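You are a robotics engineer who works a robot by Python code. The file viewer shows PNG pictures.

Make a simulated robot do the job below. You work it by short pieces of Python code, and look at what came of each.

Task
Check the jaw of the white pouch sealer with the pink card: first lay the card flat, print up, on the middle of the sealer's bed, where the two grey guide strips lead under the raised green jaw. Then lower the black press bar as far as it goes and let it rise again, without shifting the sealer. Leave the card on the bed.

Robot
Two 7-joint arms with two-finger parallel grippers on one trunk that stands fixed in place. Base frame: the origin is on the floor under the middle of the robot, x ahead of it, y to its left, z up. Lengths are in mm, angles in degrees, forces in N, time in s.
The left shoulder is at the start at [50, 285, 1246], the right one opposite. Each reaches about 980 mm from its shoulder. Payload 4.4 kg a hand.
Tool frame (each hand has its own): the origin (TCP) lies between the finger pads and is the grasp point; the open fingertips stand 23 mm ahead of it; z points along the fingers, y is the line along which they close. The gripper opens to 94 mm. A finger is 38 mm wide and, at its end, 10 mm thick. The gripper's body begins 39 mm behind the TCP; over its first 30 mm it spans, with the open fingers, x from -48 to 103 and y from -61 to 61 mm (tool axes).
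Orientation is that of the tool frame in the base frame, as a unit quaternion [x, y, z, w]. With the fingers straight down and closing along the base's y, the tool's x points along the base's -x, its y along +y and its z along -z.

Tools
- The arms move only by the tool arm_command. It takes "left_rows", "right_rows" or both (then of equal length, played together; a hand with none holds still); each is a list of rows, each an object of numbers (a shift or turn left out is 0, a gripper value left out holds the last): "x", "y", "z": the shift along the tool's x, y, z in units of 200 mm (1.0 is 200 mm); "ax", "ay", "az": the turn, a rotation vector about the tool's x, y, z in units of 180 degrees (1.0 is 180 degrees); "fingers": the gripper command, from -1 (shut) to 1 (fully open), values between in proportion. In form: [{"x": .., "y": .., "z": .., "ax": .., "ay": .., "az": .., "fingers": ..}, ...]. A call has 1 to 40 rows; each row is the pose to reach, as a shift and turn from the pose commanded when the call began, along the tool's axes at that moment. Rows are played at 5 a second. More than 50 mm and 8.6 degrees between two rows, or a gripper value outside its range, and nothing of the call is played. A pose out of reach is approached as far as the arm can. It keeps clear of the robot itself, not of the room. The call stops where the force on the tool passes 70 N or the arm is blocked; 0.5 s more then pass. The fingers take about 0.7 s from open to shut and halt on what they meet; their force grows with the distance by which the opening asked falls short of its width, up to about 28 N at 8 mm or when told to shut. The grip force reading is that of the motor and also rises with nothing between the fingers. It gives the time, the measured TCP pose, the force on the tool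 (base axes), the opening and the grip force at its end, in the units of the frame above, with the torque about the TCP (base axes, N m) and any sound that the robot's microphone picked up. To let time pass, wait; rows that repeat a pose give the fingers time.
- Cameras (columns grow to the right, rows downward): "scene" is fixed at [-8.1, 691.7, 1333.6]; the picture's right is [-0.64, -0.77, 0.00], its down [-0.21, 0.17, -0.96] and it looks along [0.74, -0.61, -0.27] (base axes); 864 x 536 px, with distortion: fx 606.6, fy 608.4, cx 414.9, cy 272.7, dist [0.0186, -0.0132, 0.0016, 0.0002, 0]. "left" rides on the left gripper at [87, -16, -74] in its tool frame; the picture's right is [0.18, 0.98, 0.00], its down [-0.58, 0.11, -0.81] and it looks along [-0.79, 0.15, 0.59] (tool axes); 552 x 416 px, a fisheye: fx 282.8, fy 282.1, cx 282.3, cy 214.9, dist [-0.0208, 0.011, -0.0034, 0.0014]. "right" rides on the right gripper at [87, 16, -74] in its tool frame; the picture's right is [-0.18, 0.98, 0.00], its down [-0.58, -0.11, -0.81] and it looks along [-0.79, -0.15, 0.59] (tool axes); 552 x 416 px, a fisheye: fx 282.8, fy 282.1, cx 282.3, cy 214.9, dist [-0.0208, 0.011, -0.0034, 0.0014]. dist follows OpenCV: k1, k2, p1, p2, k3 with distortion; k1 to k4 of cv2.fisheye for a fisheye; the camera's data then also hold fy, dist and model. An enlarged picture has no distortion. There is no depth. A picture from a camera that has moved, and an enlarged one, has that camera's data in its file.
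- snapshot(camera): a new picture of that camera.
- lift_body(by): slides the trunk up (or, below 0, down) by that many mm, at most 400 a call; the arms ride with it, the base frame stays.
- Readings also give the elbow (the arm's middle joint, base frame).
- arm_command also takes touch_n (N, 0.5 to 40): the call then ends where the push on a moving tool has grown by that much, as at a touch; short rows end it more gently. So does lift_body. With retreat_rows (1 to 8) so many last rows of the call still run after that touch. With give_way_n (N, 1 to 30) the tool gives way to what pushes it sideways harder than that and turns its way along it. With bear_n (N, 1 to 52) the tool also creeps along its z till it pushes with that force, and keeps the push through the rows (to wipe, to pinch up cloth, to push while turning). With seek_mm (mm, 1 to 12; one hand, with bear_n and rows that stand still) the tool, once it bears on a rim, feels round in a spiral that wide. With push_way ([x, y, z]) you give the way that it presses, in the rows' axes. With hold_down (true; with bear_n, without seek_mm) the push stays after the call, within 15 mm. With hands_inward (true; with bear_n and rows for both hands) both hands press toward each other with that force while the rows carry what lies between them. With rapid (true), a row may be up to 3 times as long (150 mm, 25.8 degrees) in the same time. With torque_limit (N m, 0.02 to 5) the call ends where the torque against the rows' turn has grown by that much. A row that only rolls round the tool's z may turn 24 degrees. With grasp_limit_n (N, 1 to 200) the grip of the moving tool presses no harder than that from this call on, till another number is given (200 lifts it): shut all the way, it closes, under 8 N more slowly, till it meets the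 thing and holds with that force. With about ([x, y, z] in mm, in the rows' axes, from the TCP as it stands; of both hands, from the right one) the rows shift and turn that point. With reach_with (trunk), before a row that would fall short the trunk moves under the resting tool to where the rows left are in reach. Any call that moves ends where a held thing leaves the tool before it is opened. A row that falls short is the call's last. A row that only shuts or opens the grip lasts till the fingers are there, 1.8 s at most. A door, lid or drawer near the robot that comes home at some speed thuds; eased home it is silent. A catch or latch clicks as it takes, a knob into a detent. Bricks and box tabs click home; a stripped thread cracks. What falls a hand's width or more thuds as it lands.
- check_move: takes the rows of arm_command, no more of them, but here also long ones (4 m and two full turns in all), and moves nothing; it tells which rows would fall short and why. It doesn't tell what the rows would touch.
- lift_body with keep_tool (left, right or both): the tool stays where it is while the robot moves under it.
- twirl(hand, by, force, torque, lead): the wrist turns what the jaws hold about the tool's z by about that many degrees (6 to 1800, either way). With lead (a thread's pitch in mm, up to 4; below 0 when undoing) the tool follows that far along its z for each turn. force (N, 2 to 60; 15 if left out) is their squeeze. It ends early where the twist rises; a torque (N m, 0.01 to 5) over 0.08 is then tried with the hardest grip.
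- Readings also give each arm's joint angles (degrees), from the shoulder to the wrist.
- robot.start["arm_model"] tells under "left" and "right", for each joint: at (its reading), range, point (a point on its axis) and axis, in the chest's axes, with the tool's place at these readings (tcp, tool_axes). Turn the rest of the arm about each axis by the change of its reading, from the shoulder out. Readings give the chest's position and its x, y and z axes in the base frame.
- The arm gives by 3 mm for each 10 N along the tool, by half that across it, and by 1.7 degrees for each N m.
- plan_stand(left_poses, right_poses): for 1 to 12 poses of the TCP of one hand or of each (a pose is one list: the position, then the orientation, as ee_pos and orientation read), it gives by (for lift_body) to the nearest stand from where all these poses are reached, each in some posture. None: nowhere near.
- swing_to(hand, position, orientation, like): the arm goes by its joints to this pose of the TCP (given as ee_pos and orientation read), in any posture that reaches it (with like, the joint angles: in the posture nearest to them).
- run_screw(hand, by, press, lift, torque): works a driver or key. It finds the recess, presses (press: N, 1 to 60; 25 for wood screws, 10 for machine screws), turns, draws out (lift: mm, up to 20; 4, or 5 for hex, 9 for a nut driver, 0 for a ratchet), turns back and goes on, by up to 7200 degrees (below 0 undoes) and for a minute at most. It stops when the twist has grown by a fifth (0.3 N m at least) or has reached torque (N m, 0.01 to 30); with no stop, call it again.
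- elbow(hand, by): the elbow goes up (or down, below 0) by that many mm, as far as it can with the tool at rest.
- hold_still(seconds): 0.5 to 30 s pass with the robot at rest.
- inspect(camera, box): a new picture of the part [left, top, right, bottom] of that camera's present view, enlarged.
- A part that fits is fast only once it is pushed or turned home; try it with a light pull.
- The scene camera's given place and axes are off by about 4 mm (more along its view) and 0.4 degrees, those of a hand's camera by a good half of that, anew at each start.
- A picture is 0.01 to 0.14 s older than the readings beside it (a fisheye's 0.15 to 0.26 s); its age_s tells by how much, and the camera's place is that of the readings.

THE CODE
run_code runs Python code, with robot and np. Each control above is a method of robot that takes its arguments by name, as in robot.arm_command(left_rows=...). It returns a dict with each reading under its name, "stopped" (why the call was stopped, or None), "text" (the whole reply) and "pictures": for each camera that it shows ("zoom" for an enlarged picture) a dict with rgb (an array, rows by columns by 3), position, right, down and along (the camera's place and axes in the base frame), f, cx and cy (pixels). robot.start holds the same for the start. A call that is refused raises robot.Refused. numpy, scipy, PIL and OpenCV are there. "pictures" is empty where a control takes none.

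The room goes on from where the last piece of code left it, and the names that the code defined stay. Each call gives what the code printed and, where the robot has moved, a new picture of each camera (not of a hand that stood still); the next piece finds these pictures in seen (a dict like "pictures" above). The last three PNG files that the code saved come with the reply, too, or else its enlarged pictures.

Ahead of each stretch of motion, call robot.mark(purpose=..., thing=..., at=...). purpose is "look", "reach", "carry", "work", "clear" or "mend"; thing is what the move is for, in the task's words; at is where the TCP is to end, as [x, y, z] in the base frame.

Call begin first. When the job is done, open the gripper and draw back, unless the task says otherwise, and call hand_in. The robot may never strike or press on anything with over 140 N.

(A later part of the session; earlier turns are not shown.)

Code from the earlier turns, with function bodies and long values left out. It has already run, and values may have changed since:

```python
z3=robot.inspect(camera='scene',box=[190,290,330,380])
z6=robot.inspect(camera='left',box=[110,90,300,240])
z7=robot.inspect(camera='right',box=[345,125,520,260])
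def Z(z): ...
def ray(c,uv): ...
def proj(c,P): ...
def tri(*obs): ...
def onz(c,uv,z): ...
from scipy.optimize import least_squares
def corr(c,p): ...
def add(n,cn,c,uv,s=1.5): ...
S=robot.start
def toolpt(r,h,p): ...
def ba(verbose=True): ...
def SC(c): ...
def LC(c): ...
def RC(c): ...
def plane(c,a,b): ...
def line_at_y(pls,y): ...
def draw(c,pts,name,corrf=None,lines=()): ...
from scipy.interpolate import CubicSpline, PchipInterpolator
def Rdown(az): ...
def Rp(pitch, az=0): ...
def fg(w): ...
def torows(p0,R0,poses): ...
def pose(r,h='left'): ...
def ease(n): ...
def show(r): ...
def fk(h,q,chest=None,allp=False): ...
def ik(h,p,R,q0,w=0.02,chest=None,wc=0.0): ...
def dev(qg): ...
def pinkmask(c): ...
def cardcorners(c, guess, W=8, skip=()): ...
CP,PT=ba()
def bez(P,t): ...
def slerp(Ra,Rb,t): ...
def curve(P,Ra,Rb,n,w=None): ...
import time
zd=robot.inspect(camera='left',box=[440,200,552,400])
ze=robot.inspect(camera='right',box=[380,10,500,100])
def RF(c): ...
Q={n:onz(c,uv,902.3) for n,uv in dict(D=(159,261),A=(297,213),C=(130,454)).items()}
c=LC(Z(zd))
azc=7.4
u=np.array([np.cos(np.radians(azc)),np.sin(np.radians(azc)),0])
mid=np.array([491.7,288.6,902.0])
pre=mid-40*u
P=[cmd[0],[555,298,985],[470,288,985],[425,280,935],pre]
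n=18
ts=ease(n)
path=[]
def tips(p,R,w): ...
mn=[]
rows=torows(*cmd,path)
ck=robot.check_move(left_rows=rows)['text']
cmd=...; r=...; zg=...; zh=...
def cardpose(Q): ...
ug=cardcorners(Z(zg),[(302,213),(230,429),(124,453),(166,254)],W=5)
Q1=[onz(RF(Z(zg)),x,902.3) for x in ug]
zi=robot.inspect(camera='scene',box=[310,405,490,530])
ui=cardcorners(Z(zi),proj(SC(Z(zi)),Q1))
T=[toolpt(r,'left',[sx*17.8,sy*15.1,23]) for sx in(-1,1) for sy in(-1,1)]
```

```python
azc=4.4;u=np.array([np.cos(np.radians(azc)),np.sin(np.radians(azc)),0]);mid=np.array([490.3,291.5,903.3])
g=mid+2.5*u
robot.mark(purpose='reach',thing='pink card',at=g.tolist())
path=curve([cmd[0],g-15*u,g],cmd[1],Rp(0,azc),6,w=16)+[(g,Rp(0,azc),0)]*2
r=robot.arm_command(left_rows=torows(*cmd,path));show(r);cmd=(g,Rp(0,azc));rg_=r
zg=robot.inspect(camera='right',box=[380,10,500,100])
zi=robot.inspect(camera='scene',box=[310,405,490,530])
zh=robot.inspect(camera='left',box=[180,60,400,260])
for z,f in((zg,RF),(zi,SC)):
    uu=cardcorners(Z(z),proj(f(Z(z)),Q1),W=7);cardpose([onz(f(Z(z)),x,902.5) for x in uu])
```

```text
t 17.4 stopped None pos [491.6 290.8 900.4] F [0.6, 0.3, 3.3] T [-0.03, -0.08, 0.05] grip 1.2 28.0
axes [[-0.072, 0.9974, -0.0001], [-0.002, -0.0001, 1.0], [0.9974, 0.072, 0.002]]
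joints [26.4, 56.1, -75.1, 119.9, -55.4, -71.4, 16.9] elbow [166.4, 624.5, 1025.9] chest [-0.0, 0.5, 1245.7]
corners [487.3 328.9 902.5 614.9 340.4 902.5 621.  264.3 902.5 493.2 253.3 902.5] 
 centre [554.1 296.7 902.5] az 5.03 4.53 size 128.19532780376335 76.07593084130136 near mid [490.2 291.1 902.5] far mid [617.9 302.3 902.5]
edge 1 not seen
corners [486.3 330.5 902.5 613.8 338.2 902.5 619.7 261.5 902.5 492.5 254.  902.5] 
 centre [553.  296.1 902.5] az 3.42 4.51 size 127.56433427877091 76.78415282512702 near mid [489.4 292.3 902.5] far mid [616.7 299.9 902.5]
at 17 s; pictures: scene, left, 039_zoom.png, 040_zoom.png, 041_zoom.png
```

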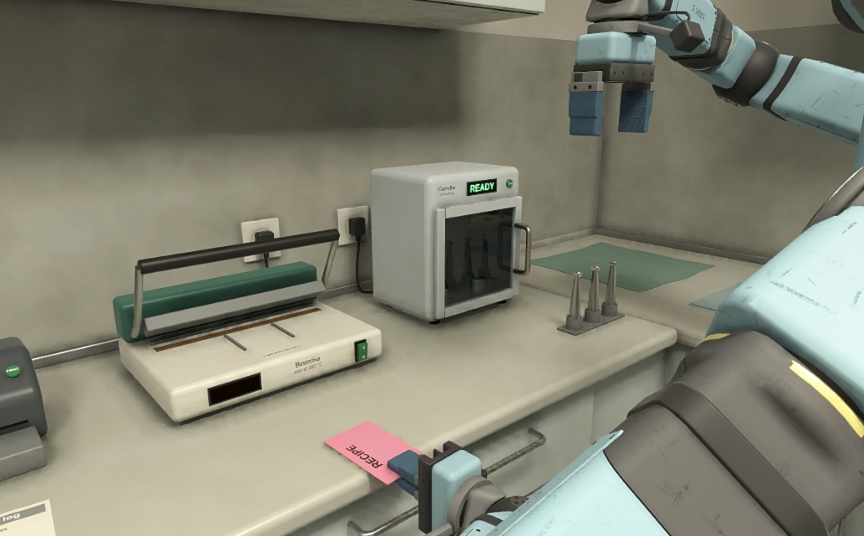

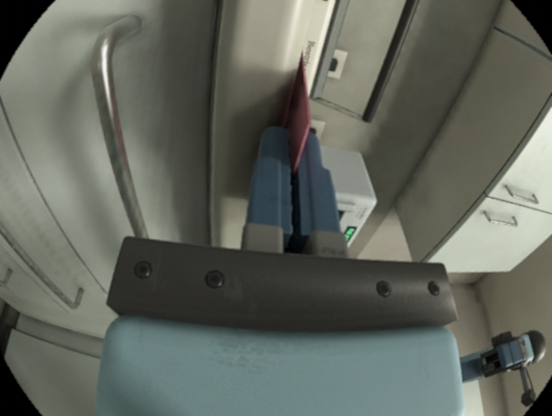

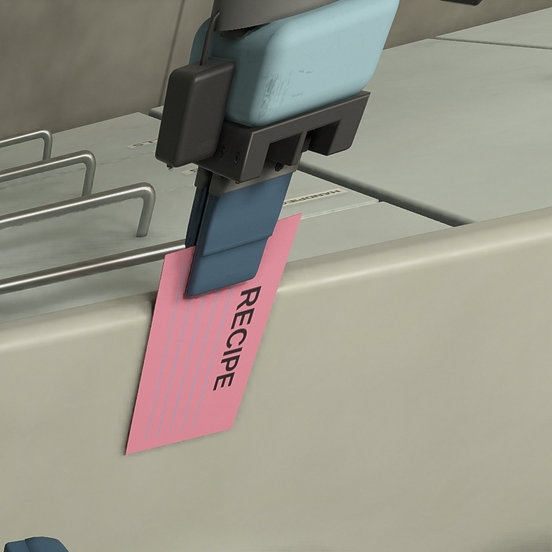

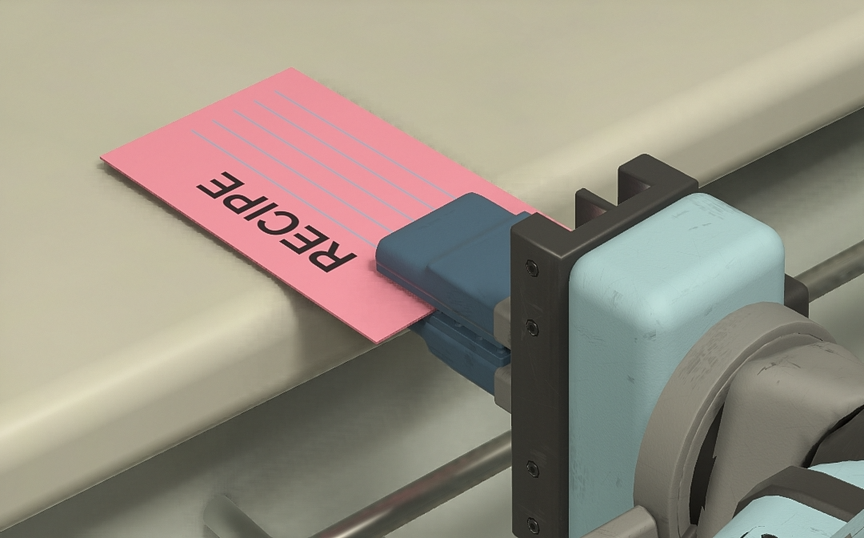

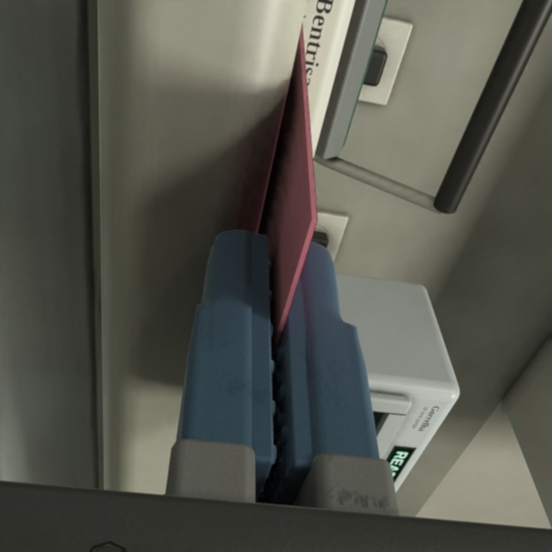

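```python
cmd=(np.array([492.0,291.3,901.0]),cmd[1])
hov=np.array([745.5,297.2,984.]);Rh=Rp(5,-0.2)
path=curve([cmd[0],[488,291,1015],[590,295,1012],hov],cmd[1],Rh,13)
for p,R,_ in path:
    B=p+R.apply([[0,-50,-39],[0,-55,-162],[0,0,126]]);print(p,B.ravel())
rows=torows(*cmd,path);ck=robot.check_move(left_rows=rows)['text'];print(ck)
if 'every row' in ck:
    robot.mark(purpose='carry',thing='pink card',at=[746,298,972])
    r=robot.arm_command(left_rows=rows);show(r);cmd=(hov,Rh)
    time.sleep(0.3)
    zg=robot.inspect(camera='right',box=[380,100,500,220])
    zi=robot.inspect(camera='scene',box=[200,300,360,400])
    zh=robot.inspect(camera='left',box=[220,10,380,170])
```

```text
[491.9 291.3 911.5] [452.9 288.4 861.7 330.2 279.3 857.  617.6 300.6 911.2]
[493.3 291.3 927.9] [454.  288.6 878.2 331.3 280.  874.2 619.  300.1 927. ]
[497.9 291.5 946.9] [458.3 288.9 897.4 335.5 281.1 894.1 623.7 299.5 945.1]
[507.5 291.8 965.3] [467.5 289.5 916.2 344.7 282.5 913.8 633.3 299.  962.6]
[523.3 292.3 980.8] [482.9 290.3 932.  359.9 284.3 930.7 649.1 298.5 977. ]
[545.5 292.9 992. ] [504.6 291.3 943.5 381.6 286.3 943.3 671.3 298.1 987.1]
[573.7 293.7 998.3] [532.3 292.4 950.3 409.3 288.4 951.2 699.5 297.8 992.3]
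[ 606.3  294.5 1000.3] [564.5 293.6 952.6 441.4 290.6 954.6 732.  297.6 993.1]
[641.1 295.3 998.8] [598.9 294.7 951.4 475.9 292.7 954.5 766.9 297.4 990.5]
[675.6 296.  995.1] [633.  295.7 948.1 510.  294.5 952.1 801.2 297.2 985.9]
[706.5 296.6 990.6] [663.6 296.5 943.9 540.6 296.  948.7 832.1 297.  980.6]
[730.8 297.  986.6] [687.7 297.  940.1 564.7 297.1 945.5 856.4 296.9 976. ]
[745.5 297.2 984. ] [702.3 297.4 937.6 579.3 297.8 943.3 871.  296.8 973. ]
every row is in reach
t 20.5 stopped None pos [745.9 297.2 983.2] F [0.6, 0.6, 0.1] T [0.01, 0.01, 0.01] grip 1.2 28.0
axes [[0.0051, 1.0, 0.0028], [0.087, -0.0032, 0.9962], [0.9962, -0.0049, -0.087]]
joints [49.9, 44.7, -68.4, 93.8, -27.2, -44.7, 3.7] elbow [289.7, 567.4, 1051.0] chest [1.1, -0.8, 1244.7]
at 20 s; pictures: scene, left, 045_zoom.png, 046_zoom.png, 047_zoom.png
```

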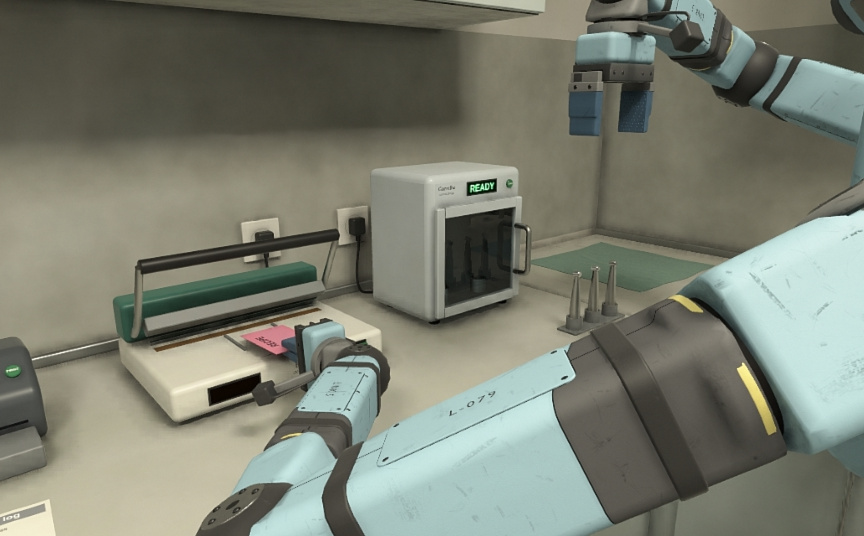

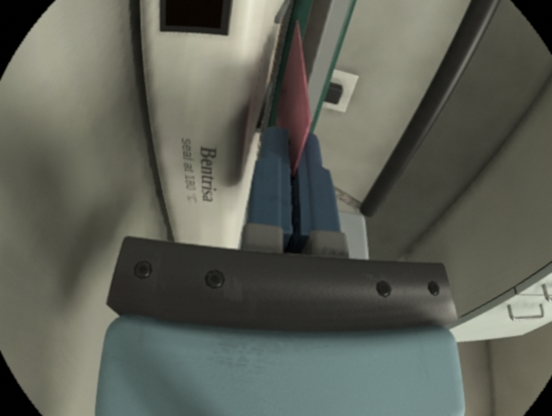

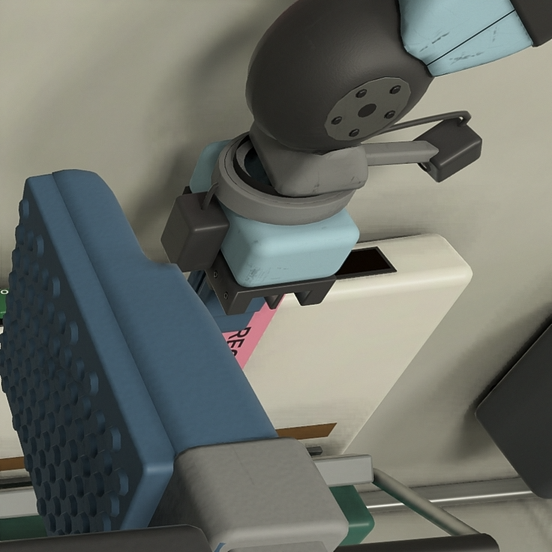

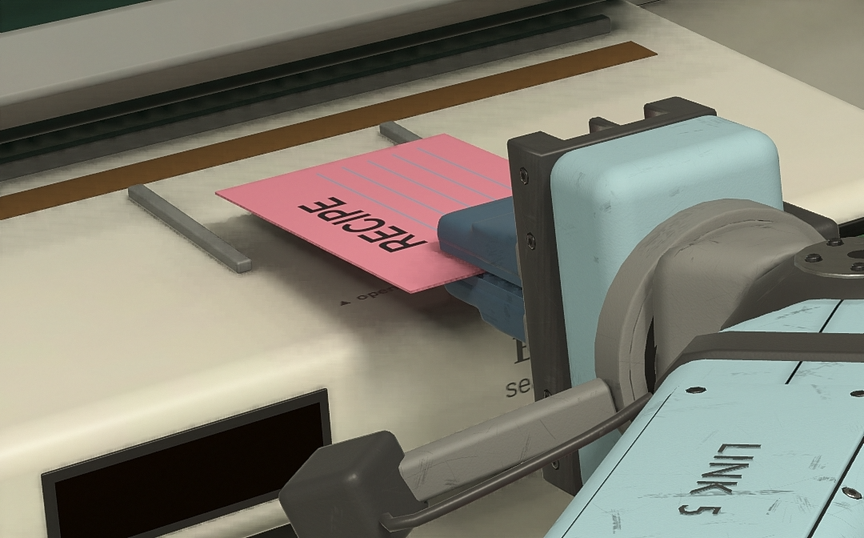

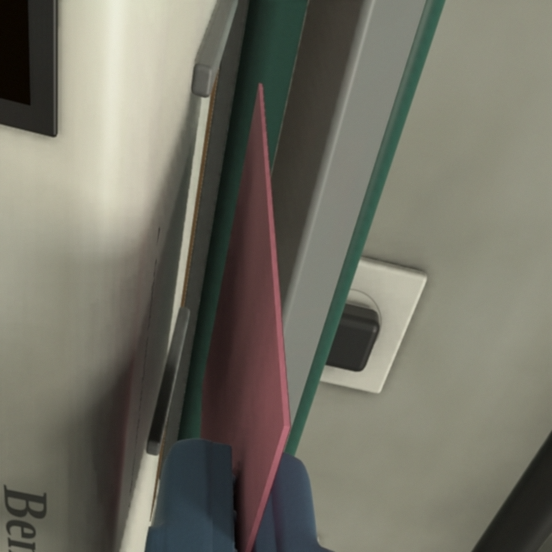

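```python
cS=SC(Z(zi));cL=LC(Z(zh));cR=RF(Z(zg))
c3=SC(Z(z3))
G={n:onz(c3,uv,z) for n,(uv,z) in dict(LFl=((336,363),960),LFr=((352,359),960),RFl=((625,284),960),RFr=((639,280),960),LBl=((214,279),960),RBl=((493,208),960)).items()};print(G)
print('guide front (scene+left now)',tri((cS,(244,266)),(cL,(202,80))),'start',tri((SC(Z(z3)),(343,348)),(LC(Z(z6)),(334,264))))
print('disp1',tri((cS,(327,389)),(cL,(58,137)),(cR,(398,271))),PT['disp1'])
# refit the left picture's pose on the sealer's points
known=[((G['LFl']+G['LFr'])/2+[0,0,2],(202,80)),(PT['disp1'],(58,137)),((G['RFl']+G['RFr'])/2+[0,0,2],(153,448)),(G['RBl']+[0,0,2],(185,308))]
print([proj(cL,P)[0]-uv for P,uv in known])
f=lambda x:np.r_[np.ravel([proj(corr(cL,x),P)[0]-uv for P,uv in known])/1.5,x/np.array([1.5]*3+[.4]*3)]
sx=least_squares(f,np.zeros(6));print(sx.x,sx.fun);cL2=corr(cL,sx.x)
uu=cardcorners(cS,[(411,292),(215,192),(444,133),(640,225)],W=5);print(uu.ravel())
A_,e1=tri((cS,(411,291)),(cL2,(291,427)));B_,e2=tri((cS,(216,192)),(cL2,(262,84)));print('A',A_,e1,'B',B_,e2)
n,d=plane(cR,(284,295),(244,368))
for nm,uv in(('A',(411,291)),('B',(216,192))):
    o,dd=ray(cS,uv);print(nm,'scene+right',o+dd*(d-n@o)/(n@dd))
print('C',onz(cS,(444,134),B_[2]))
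print('expected',[toolpt(r,'left',q) for q in([38.8,.5,-1.5],[39.4,.5,125.5],[-36.6,.5,126])])
```

```text
{'LFl': array([840.2, 342.2, 960. ]), 'LFr': array([839.9, 337.9, 960. ]), 'RFl': array([840. , 257.5, 960. ]), 'RFr': array([840.1, 253.1, 960. ]), 'LBl': array([918.3, 342.6, 960. ]), 'RBl': array([918.4, 257.7, 960. ])}
guide front (scene+left now) (array([835.8, 342.1, 963.6]), [0.1, 0.1]) start (array([837.6, 341. , 964.7]), [0.0, 0.0])
disp1 (array([720.2, 376. , 978.6]), [5.1, 17.1, 21.6]) [774.4 347.9 949. ]
[array([-7.5,  5.8]), array([-12.8,   5.4]), array([-4.9,  1.9]), array([-3.7, -1.1])]
[-1.9  0.4  0.7  0.1  0.   0.1] [ 0.2  1.3 -0.4 -0.4  0.2  0.4  0.1 -1.5 -1.2  0.3  0.4  0.1  0.1  0.3]
[410.2 293.  212.  191.9 444.1 132.7 655.8 223. ]
A [745.9 333.9 983.1] [0.2, 0.2] B [871.2 334.1 973.6] [0.4, 0.4]
A scene+right [745.8 333.7 983. ]
B scene+right [866.6 335.6 975.6]
C [871.  258.4 973.6]
expected [array([744.6, 336. , 983.9]), array([871.2, 336. , 972.9]), array([871.3, 260. , 972.6])]
at 20 s; pictures: none, as the robot has not moved
```

```python
pl_=cmd[0]+[-0.3,1.7,-12.3]
path=curve([cmd[0],cmd[0]+[0,1.7,-4],pl_],cmd[1],cmd[1],4)
r=robot.arm_command(left_rows=torows(*cmd,path));show(r);cmd=(pl_,cmd[1])
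time.sleep(0.2)
zi=robot.inspect(camera='scene',box=[200,300,360,400])
zh=robot.inspect(camera='left',box=[220,10,380,170])
cS=SC(Z(zi))
```

```text
t 21.6 stopped None pos [745.7 300.  970.1] F [0.3, 0.4, -0.1] T [0.0, 0.0, 0.0] grip 1.2 27.8
axes [[0.0051, 1.0, 0.0028], [0.087, -0.0032, 0.9962], [0.9962, -0.0049, -0.087]]
joints [48.7, 44.4, -68.1, 92.8, -29.0, -44.0, 5.0] elbow [290.1, 568.3, 1045.2] chest [1.2, -0.8, 1244.7]
at 22 s; pictures: scene, left, 050_zoom.png, 051_zoom.png
```

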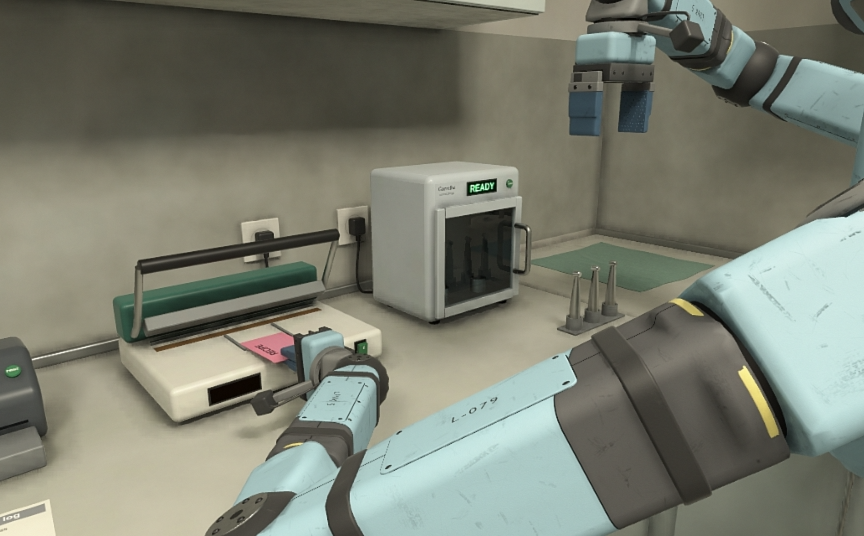

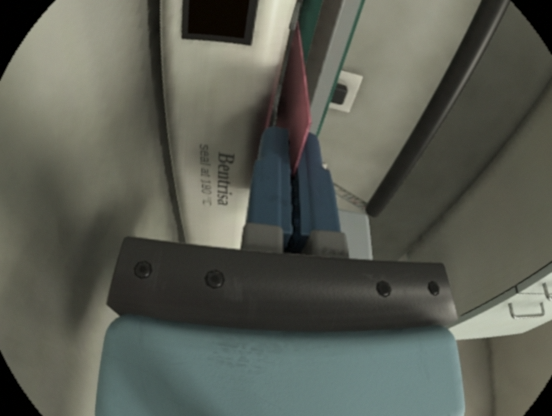

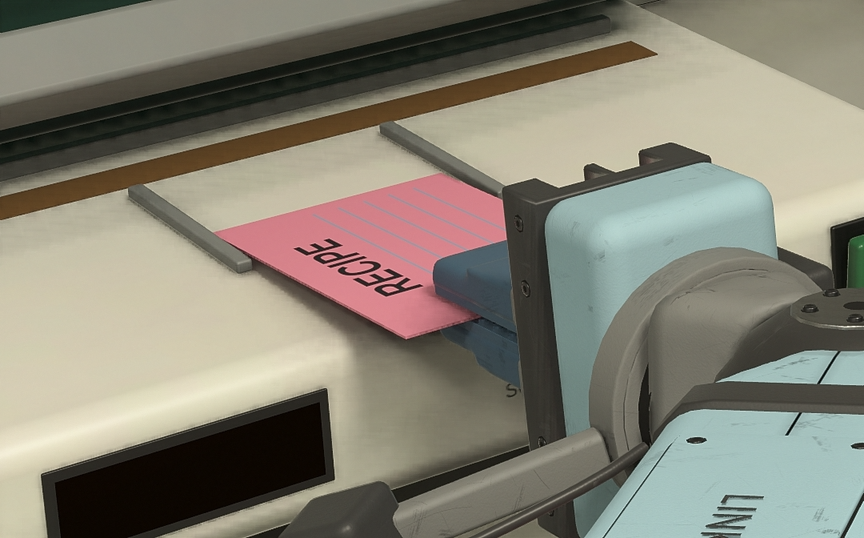

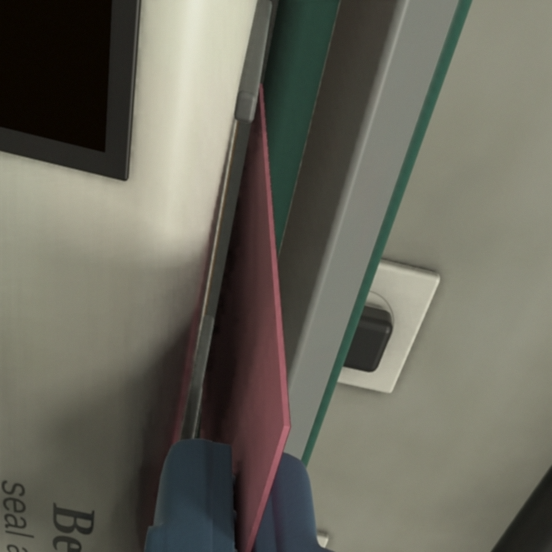

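```python
robot.mark(purpose='clear',thing='pink card',at=[708,299,970])
p=cmd[0]+[0,0,-1.0]
path=[(p,cmd[1],w) for w in(14,24,36,36)]
r=robot.arm_command(left_rows=torows(*cmd,path));show(r);cmd=(p,cmd[1])
time.sleep(0.2)
zi=robot.inspect(camera='scene',box=[200,300,360,400])
zh=robot.inspect(camera='left',box=[190,10,380,200])
cS=SC(Z(zi))
```

```text
t 22.7 stopped None pos [746.3 299.5 969.8] F [-0.3, 0.8, -0.3] T [0.01, 0.0, -0.03] grip 36.5 0.1
axes [[0.0051, 1.0, 0.0028], [0.087, -0.0032, 0.9962], [0.9962, -0.0049, -0.087]]
joints [48.7, 44.4, -68.1, 92.7, -29.1, -43.9, 5.1] elbow [290.4, 564.1, 1043.2] chest [1.1, -0.8, 1244.7]
at 23 s; pictures: scene, left, 054_zoom.png, 055_zoom.png
```

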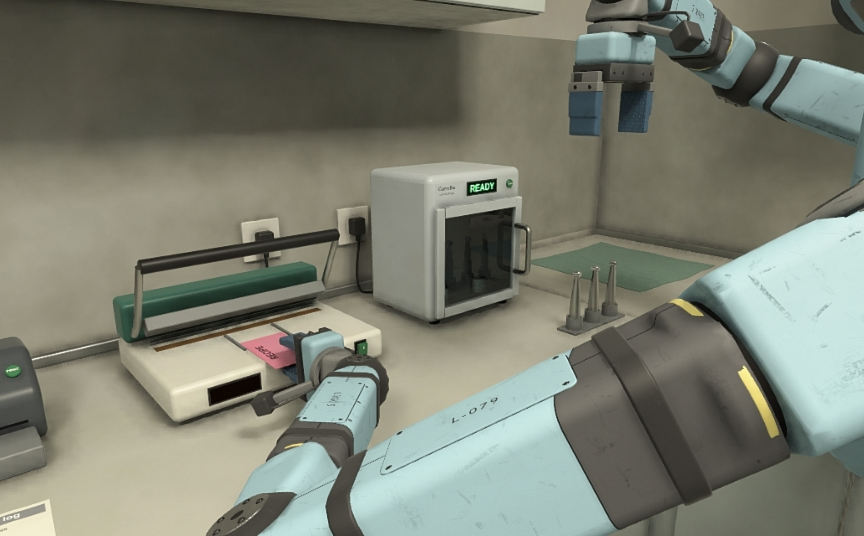

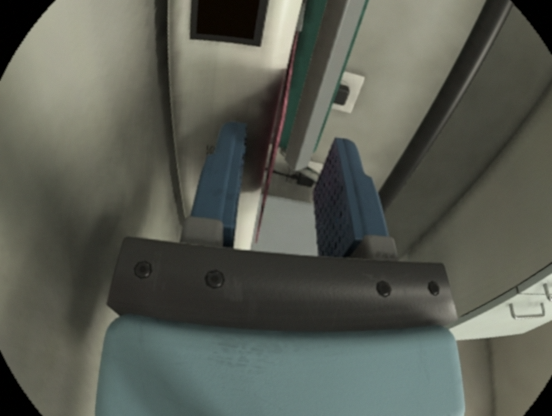

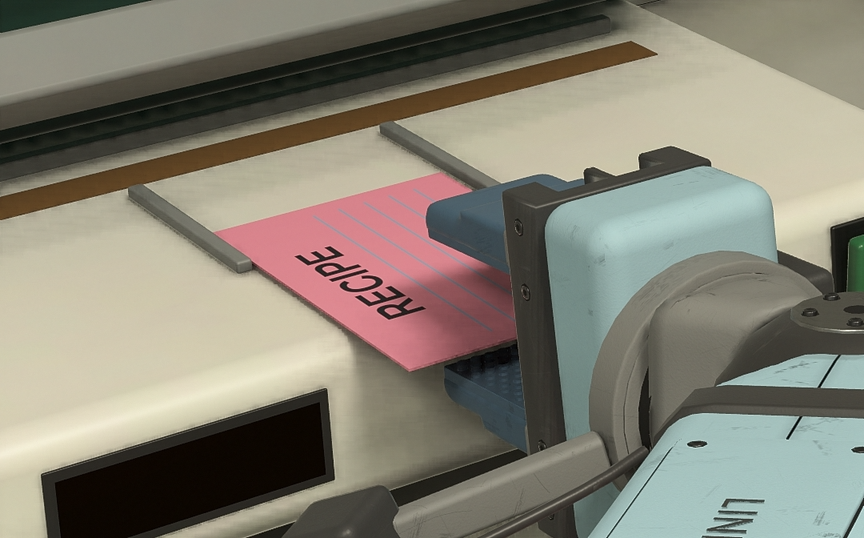

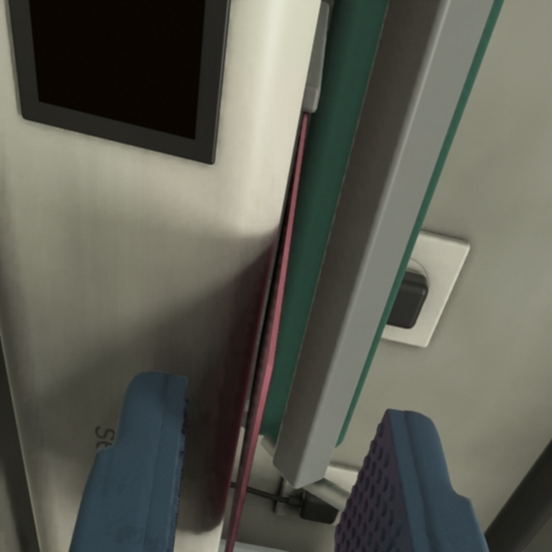

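```python
print([onz(cS,uv,962) for uv in((411,370),(215,232),(443,173))])
def spline(keys,n):
    # keys: (time, position, pitch)
    t=np.array([k[0] for k in keys],float);V=np.array([list(k[1])+[k[2]] for k in keys],float)
    f=CubicSpline(t,V,bc_type='clamped');return f(np.arange(1,n+1)*t[-1]/n)
ab=np.array([789,298.5,996.])
V=spline([(0,cmd[0],5),(3,[712,299,972],6),(6,[703,299,998],19),(9,[738,298.7,1014],38),(13,ab,52)],13)
path=[(v[:3],Rp(v[3],-0.2),36 if i<4 else 0) for i,v in enumerate(V)]
mn=[]
for i,(p,R,w) in enumerate(path):
    T=tips(p,R,36 if i<7 else 0);d=np.hypot(np.maximum(744-T[:,0],0),np.abs(T[:,2]-961.5));mn.append(d.min());print(V[i],T[0],T[1],round(d.min(),1))
rows=torows(*cmd,path);ck=robot.check_move(left_rows=rows)['text'];print(ck)
if 'every row' in ck and min(mn)>6:
    robot.mark(purpose='reach',thing='pink card',at=[789,298.5,986])
    r=robot.arm_command(left_rows=rows);show(r);cmd=(ab,Rp(52,-0.2))
    if r['stopped'] is None:
        path=[(ab-[0,0,d],cmd[1]) for d in(4,7,9,10.5,12,13.5,15,16.5)]
        r=robot.arm_command(left_rows=torows(*cmd,path),touch_n=2.5);show(r)
    zi=robot.inspect(camera='scene',box=[200,300,360,400])
```

```text
[array([742.5, 337. , 962. ]), array([869.6, 335.9, 962. ]), array([868.5, 261. , 962. ])]
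[739.2 298.9 970.1   4.8] [760.6 279.8 950.2] [759.7 279.8 940.2] 11.3
[725.9 299.  969.7   4.9] [747.2 279.9 949.8] [746.4 279.9 939.9] 11.7
[712. 299. 972.   6.] [732.9 279.9 951.7] [731.9 279.9 941.7] 14.7
[703.2 299.  978.6   8.9] [723.1 280.  957.2] [721.5 280.  947.3] 21.2
[700.3 299.  987.9  13.4] [718.5 280.  965.1] [716.2 280.  955.4] 25.6
[703. 299. 998.  19.] [718.8 279.9 973.5] [715.6 280.  964. ] 27.8
[ 710.7  298.9 1006.7   25.3] [723.8 279.9 980.6] [719.5 279.9 971.5] 26.4
[ 722.7  298.8 1012.5   31.8] [ 742.2  279.7 1000.4] [736.9 279.8 991.9] 31.2
[ 738.   298.7 1014.    38. ] [756.1 279.6 999.8] [749.9 279.7 992. ] 30.5
[ 755.4  298.6 1010.6   43.5] [772.  279.6 994.7] [765.1 279.6 987.5] 26.0
[ 771.8  298.5 1004.5   48. ] [787.2 279.5 987.4] [779.7 279.5 980.7] 19.2
[784.2 298.5 998.6  50.9] [798.6 279.5 980.8] [790.8 279.5 974.4] 12.9
[789.  298.5 996.   52. ] [803.1 279.5 977.9] [795.2 279.5 971.7] 10.2
every row is in reach
t 25.8 stopped None pos [790.  299.7 997.5] F [0.1, 1.0, 0.2] T [-0.01, 0.0, 0.02] grip 0.0 20.0
axes [[0.0041, 1.0, -0.0031], [0.7855, -0.0013, 0.6188], [0.6188, -0.0049, -0.7855]]
joints [71.1, 39.8, -77.2, 80.7, 49.0, -59.7, -43.0] elbow [370.3, 540.7, 1140.1] chest [0.1, 0.1, 1245.9]
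t 27.3 stopped stopped in row 5 (left hand): the force on the tool changed by as much as was asked; the commanded pose now lies on the row's line, as far along as the tool got pos [787.7 299.8 985.3] F [-0.1, -0.4, 0.0] T [0.04, 0.0, 0.01] grip 0.0 20.0
axes [[0.0041, 1.0, -0.0031], [0.7855, -0.0013, 0.6188], [0.6188, -0.0049, -0.7855]]
joints [70.3, 39.7, -77.3, 80.3, 48.4, -58.9, -42.8] elbow [368.0, 538.6, 1135.1] chest [0.1, -0.1, 1245.9]
at 27 s; pictures: scene, left, 060_zoom.png
```

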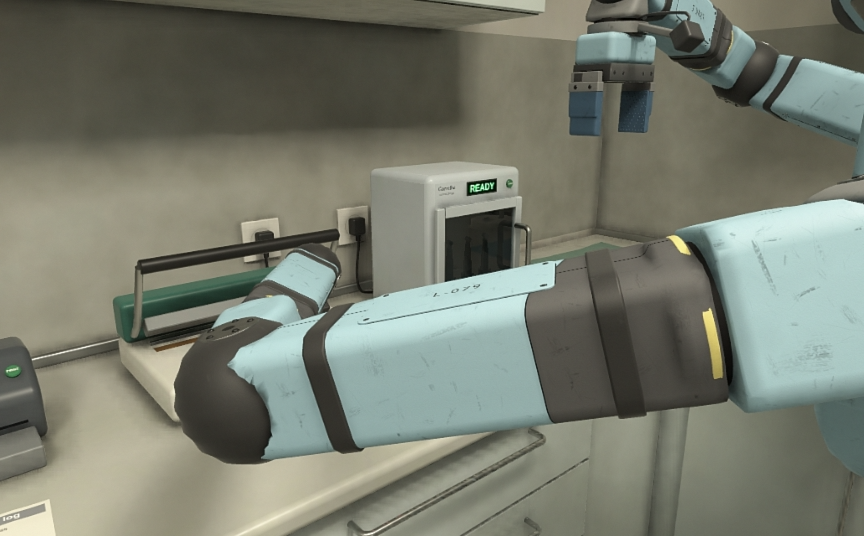

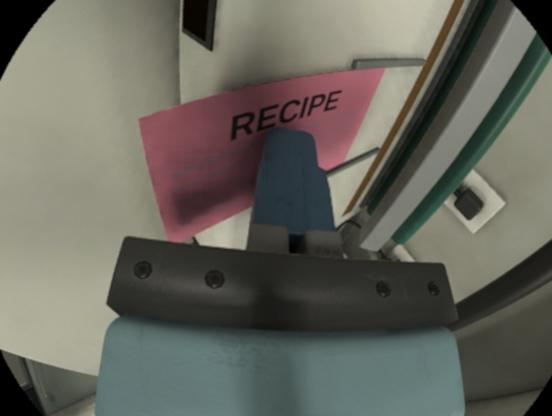

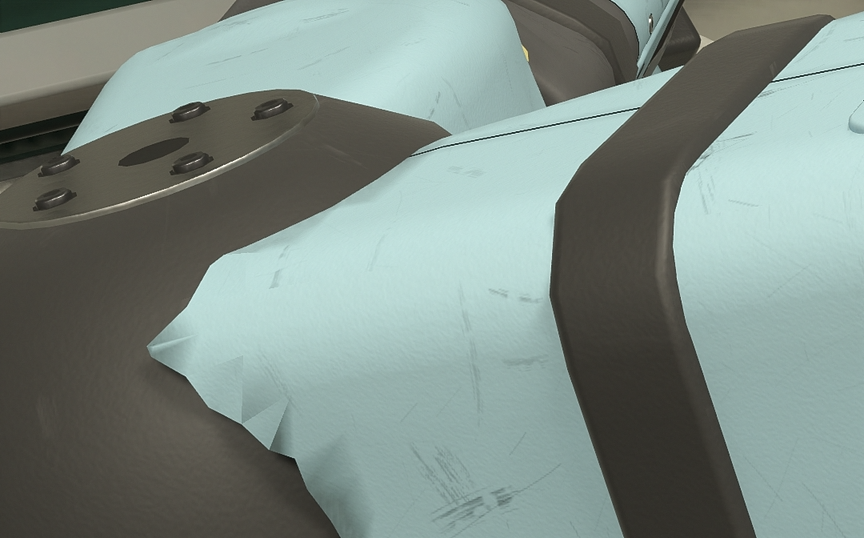

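```python
cmd=(np.array([789,298.5,985.5]),cmd[1])
pe=cmd[0]+[83,0,0]
robot.mark(purpose='work',thing='pink card',at=pe.tolist())
path=[(cmd[0],cmd[1])]*2+curve([cmd[0],pe],cmd[1],cmd[1],12)
r=robot.arm_command(left_rows=torows(*cmd,path),bear_n=4,push_way=cmd[1].inv().apply([0,0,-1]).tolist(),hold_down=True);show(r);cmd=(pe,cmd[1])
time.sleep(0.3)
zh=robot.inspect(camera='left',box=[110,20,460,280])
zg=robot.inspect(camera='right',box=[345,125,520,260])
```

```text
t 30.5 stopped None pos [870.8 300.1 986.6] F [-1.9, -0.8, 4.1] T [-0.02, 0.01, 0.0] grip 0.0 19.7
axes [[0.0054, 1.0, -0.0026], [0.7858, -0.0026, 0.6184], [0.6184, -0.0054, -0.7858]]
joints [72.7, 29.1, -75.6, 58.7, 53.5, -54.2, -54.8] elbow [410.1, 474.6, 1139.1] chest [-1.3, -0.4, 1245.5]
at 30 s; pictures: scene, left, 063_zoom.png, 064_zoom.png
```

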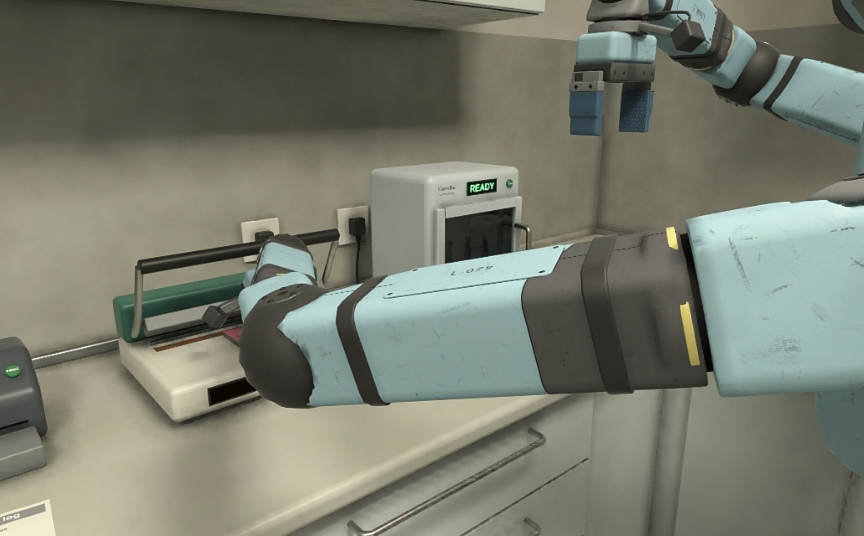

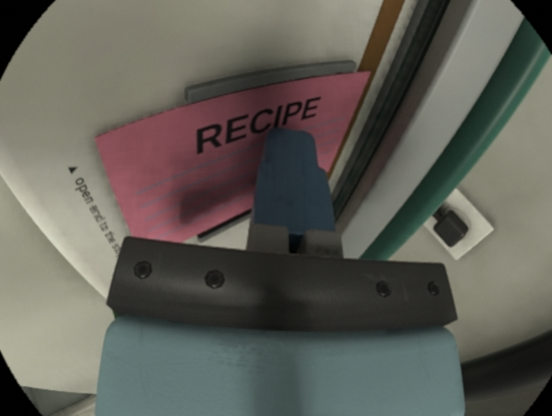

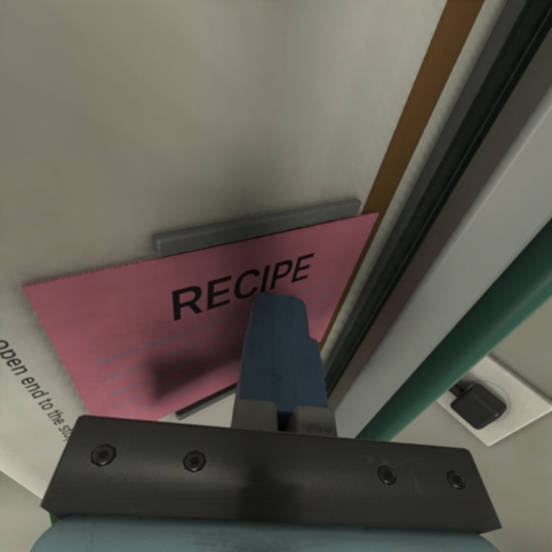

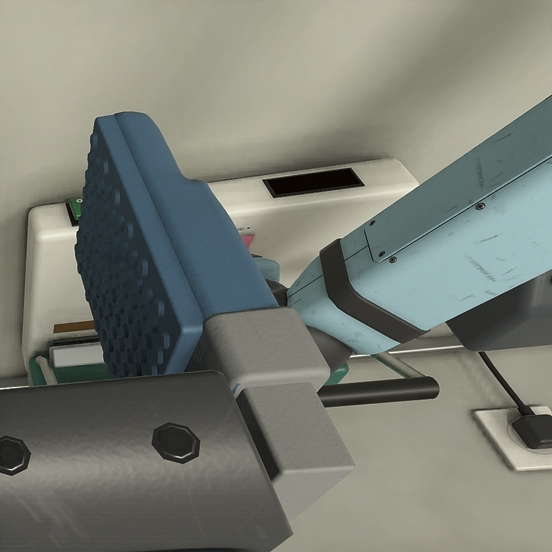

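```python
cL=LC(Z(zh))
for n,uv,z in [('A',(23,286),962),('B',(380,212),962),('AD',(88,414),962),('BC',(322,338),962),('DC1',(157,419),962),('DC2',(237,383),962),('guide LF base outer',(158,257),960.5),('guide LB base outer',(361,213),960.5),('brown front',(447,0),960.5),('brown front',(362,211),960.5),('brown back',(483,0),960.5),('brown back',(385,212),960.5),('stop',(505,0),960.5),('stop',(395,212),960.5),('RF inner base',(179,420),960.5),('R inner base',(235,391),960.5)]:
    print(n,onz(cL,uv,z))
zj=robot.inspect(camera='left',box=[300,30,420,190])
zk=robot.inspect(camera='left',box=[160,60,290,250])
```

```text
A [812.8 338.  962. ]
B [939.2 336.6 962. ]
AD [811.3 286.1 962. ]
BC [937.9 263.9 962. ]
DC1 [833.4 262.2 962. ]
DC2 [876.5 259.9 962. ]
guide LF base outer [843.5 336.9 960.5]
guide LB base outer [928.2 337.  960.5]
brown front [928.2 389.9 960.5]
brown front [928.4 337.7 960.5]
brown back [945.6 392.  960.5]
brown back [945.8 335.1 960.5]
stop [957.7 393.5 960.5]
stop [954.1 334.  960.5]
RF inner base [844.  249.2 960.5]
R inner base [877.3 250.2 960.5]
at 30 s; pictures: 066_zoom.png, 067_zoom.png
```

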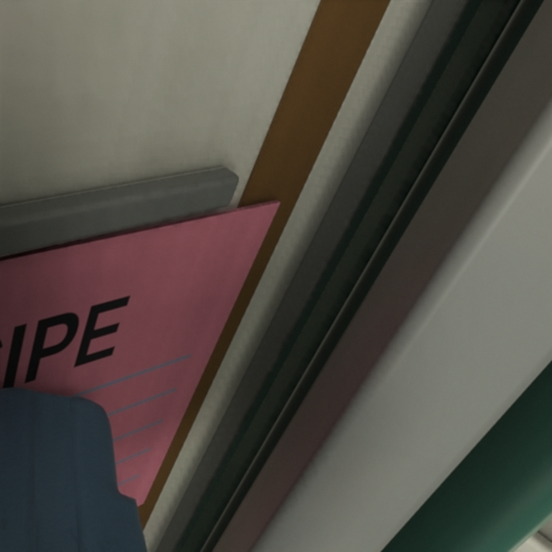

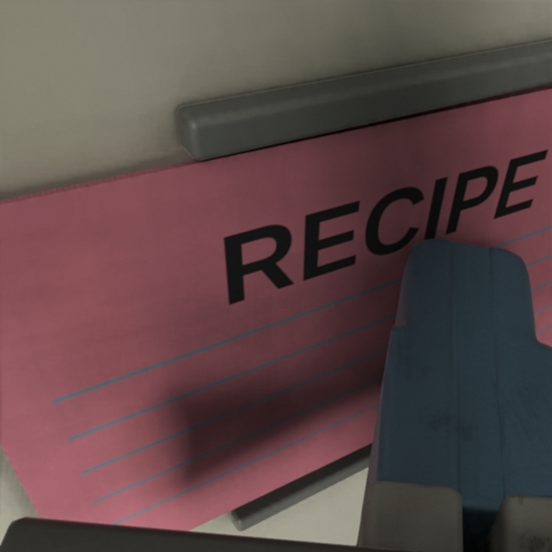

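```python
pe=cmd[0]+[14,-1,0]
robot.mark(purpose='work',thing='pink card',at=pe.tolist())
path=curve([cmd[0],pe],cmd[1],cmd[1],5)
r=robot.arm_command(left_rows=torows(*cmd,path),bear_n=5,push_way=cmd[1].inv().apply([0,0,-1]).tolist(),hold_down=True);show(r);cmd=(pe,cmd[1])
time.sleep(0.3)
zh=robot.inspect(camera='left',box=[110,20,460,280])
zl=robot.inspect(camera='scene',box=[105,245,185,355])
zm=robot.inspect(camera='right',box=[455,190,515,250])
```

```text
t 31.9 stopped None pos [884.9 298.8 986.2] F [-2.6, 0.7, 3.9] T [0.04, 0.03, 0.03] grip 0.0 19.6
axes [[0.0041, 1.0, -0.0031], [0.7855, -0.0013, 0.6188], [0.6188, -0.0049, -0.7855]]
joints [73.2, 26.8, -75.2, 54.2, 54.5, -53.2, -57.3] elbow [417.9, 455.4, 1138.4] chest [-1.3, -0.4, 1245.5]
at 32 s; pictures: scene, left, 069_zoom.png, 070_zoom.png, 071_zoom.png
```

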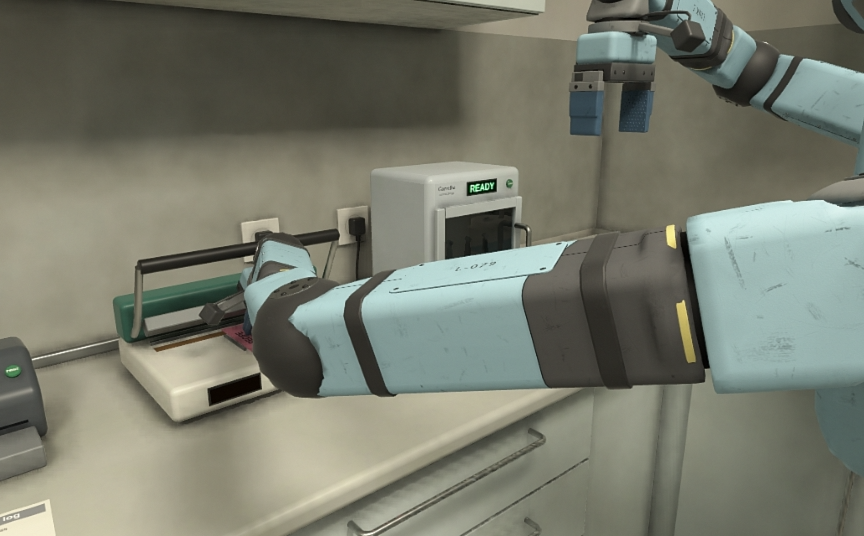

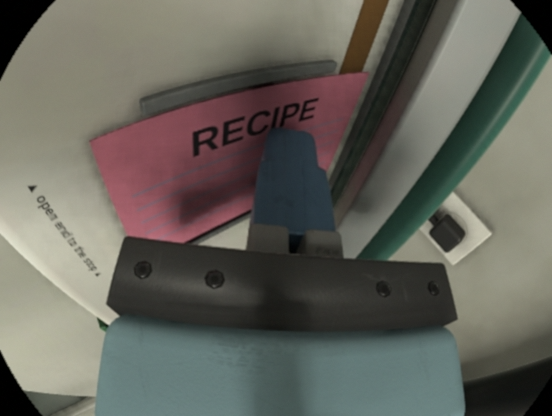

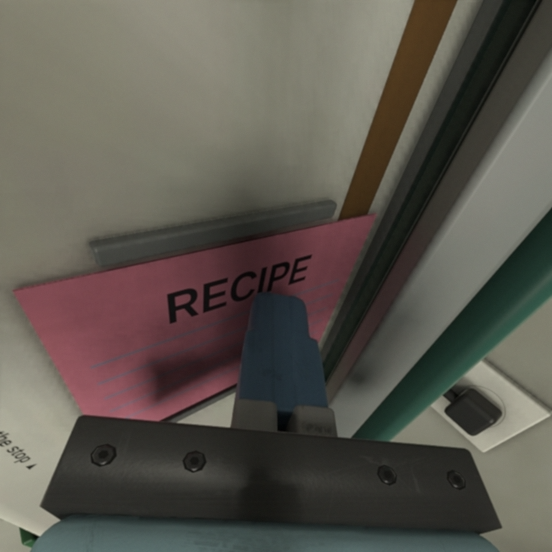

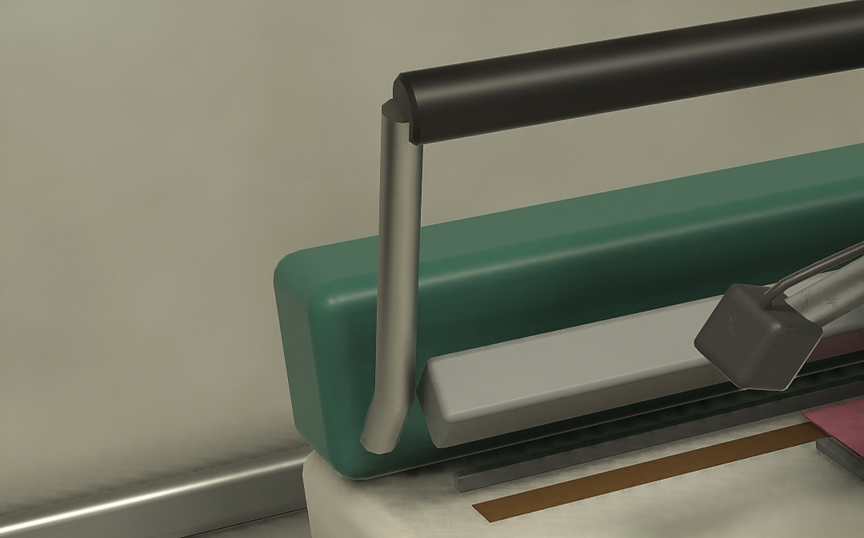

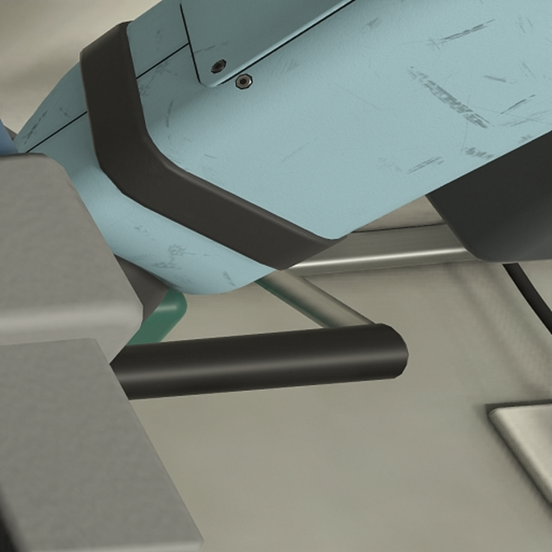

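```python
cL=LC(Z(zh));print('card',onz(cL,(14,290),962),onz(cL,(376,214),962))
def ony(c,uv,y):
    o,d=ray(c,uv);return o+d*(y-o[1])/d[1]
cS=SC(Z(zl))
print('bend',tri((cS,(394,408)),(RC(Z(z7)),(353,333)),(LC(Z(z6)),(455,386))))
print('top',tri((cS,(401,110)),(RF(Z(zm)),(385,345))))
for y in(466,470):
    print(y,[ (n,ony(cS,uv,y)) for n,uv in dict(top=(401,110),bend=(394,408),end=(377,443)).items()])
print('jaw',[ (n,ony(cS,uv,455)) for n,uv in dict(topfront=(429,358),lowfront=(444,419),lowback=(433,446),topback=(418,390)).items()])
print('housing',[ (n,ony(cS,uv,470)) for n,uv in dict(topfront=(320,295),lowfront=(345,478),topback=(278,262)).items()])
pl=[plane(cS,(420,107),(864,33)),plane(RF(Z(zm)),(130,372),(390,351)),plane(LC(Z(z6)),(250,421),(450,441))]
for y in(150,298,450): print('bar',y,line_at_y(pl,y))
print('bar dia',70/Z(zl)['f']*((np.array([888,440,1110])-cS['position'])@cS['along']))
```

```text
card [826.3 335.9 962. ] [953.3 334.3 962. ]
bend (array([ 944. ,  466.8, 1001.5]), [2.7, 2.9, 1.3])
top (array([ 892.7,  465.3, 1105.5]), [1.3, 1.3])
466 [('top', array([ 891.8,  466. , 1107.1])), ('bend', array([946.7, 466. , 997.7])), ('end', array([974. , 466. , 977.6]))]
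470 [('top', array([ 876.2,  470. , 1111. ])), ('bend', array([ 930.1,  470. , 1003.5])), ('end', array([957. , 470. , 983.7]))]
jaw [('topfront', array([ 941.3,  455. , 1013.4])), ('lowfront', array([933.6, 455. , 995. ])), ('lowback', array([950.7, 455. , 980.7])), ('topback', array([959.4, 455. , 997.4]))]
housing [('topfront', array([1002.9,  470. , 1021.9])), ('lowfront', array([1005.4,  470. ,  956.6])), ('topback', array([1054.5,  470. , 1020.5]))]
bar 150 (array([ 895.9, 1105.6]), array([ 0.4,  1.3, -0.8]))
bar 298 (array([ 893.9, 1106.3]), array([ 0.2,  0.6, -0.4]))
bar 450 (array([ 891.9, 1107.1]), array([-0.1, -0.2,  0.1]))
bar dia 20.852520825054174
at 32 s; pictures: none, as the robot has not moved
```

```python
BAR=np.array([892.,298,1107])
def clear_bar(p,R,w,bar=BAR):
    q=R.inv().apply(bar-p);y,z=abs(q[1]),q[2]
    boxes=[(w/2,w/2+10,5,23),(w/2,w/2+15,-39,5),(0,50,-110,-39),(0,58,-220,-110)]
    return min(np.hypot(max(a-y,0,y-b),max(c-z,0,z-d)) for a,b,c,d in boxes)-11
cmd=(np.array([885.5,298.5,985.5]),cmd[1])
pre=np.array([856,298,1137.])
V=spline([(0,cmd[0],52),(2,[882,298.5,999],52),(5,[843,298.3,1052],48),(8,[828,298,1110],42.5),(10,[838,298,1134],40.5),(12,pre,40)],12)
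V[0,0]=cmd[0][0]
path=[(v[:3],Rp(v[3],-0.2),0 if i<3 else 44) for i,v in enumerate(V)]
cl=[clear_bar(p,R,w) for p,R,w in path]
for v,c in zip(V,cl): print(v,round(c,1))
rows=torows(*cmd,path);ck=robot.check_move(left_rows=rows)['text'];print(ck)
if 'every row' in ck and min(cl)>9:
    robot.mark(purpose='reach',thing='black press bar',at=BAR.tolist())
    r=robot.arm_command(left_rows=rows);show(r);cmd=(pre,Rp(40,-0.2))
    time.sleep(0.3)
    zh=robot.inspect(camera='left',box=[110,10,460,280])
    zi=robot.inspect(camera='scene',box=[100,210,400,440])
```

```text
[885.5 298.5 989.1  52.1] 16.5
[882.  298.5 999.   52. ] 13.4
[ 871.4  298.5 1013.8   51.2] 13.4
[ 856.9  298.4 1032.    49.8] 14.6
[ 843.   298.3 1052.    48. ] 25.2
[ 833.6  298.2 1072.5   46. ] 19.9
[ 828.9  298.1 1092.2   44.1] 14.6
[ 828.   298.  1110.    42.5] 16.7
[ 830.6  298.  1124.6   41.3] 23.7
[ 838.   298.  1134.    40.5] 25.4
[ 849.6  298.  1137.    40.1] 22.7
[ 856.  298. 1137.   40.] 21.3
every row is in reach
t 34.7 stopped None pos [ 857.5  296.6 1135.3] F [-0.1, 0.0, -0.4] T [0.02, 0.01, -0.01] grip 44.4 0.0
axes [[0.0019, 1.0, -0.0007], [0.646, -0.0007, 0.7633], [0.7633, -0.0019, -0.646]]
joints [79.5, 35.2, -72.5, 72.9, 47.1, -58.4, -47.7] elbow [400.5, 510.0, 1186.3] chest [0.3, 0.4, 1244.7]
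at 35 s; pictures: scene, left, 075_zoom.png, 076_zoom.png
```

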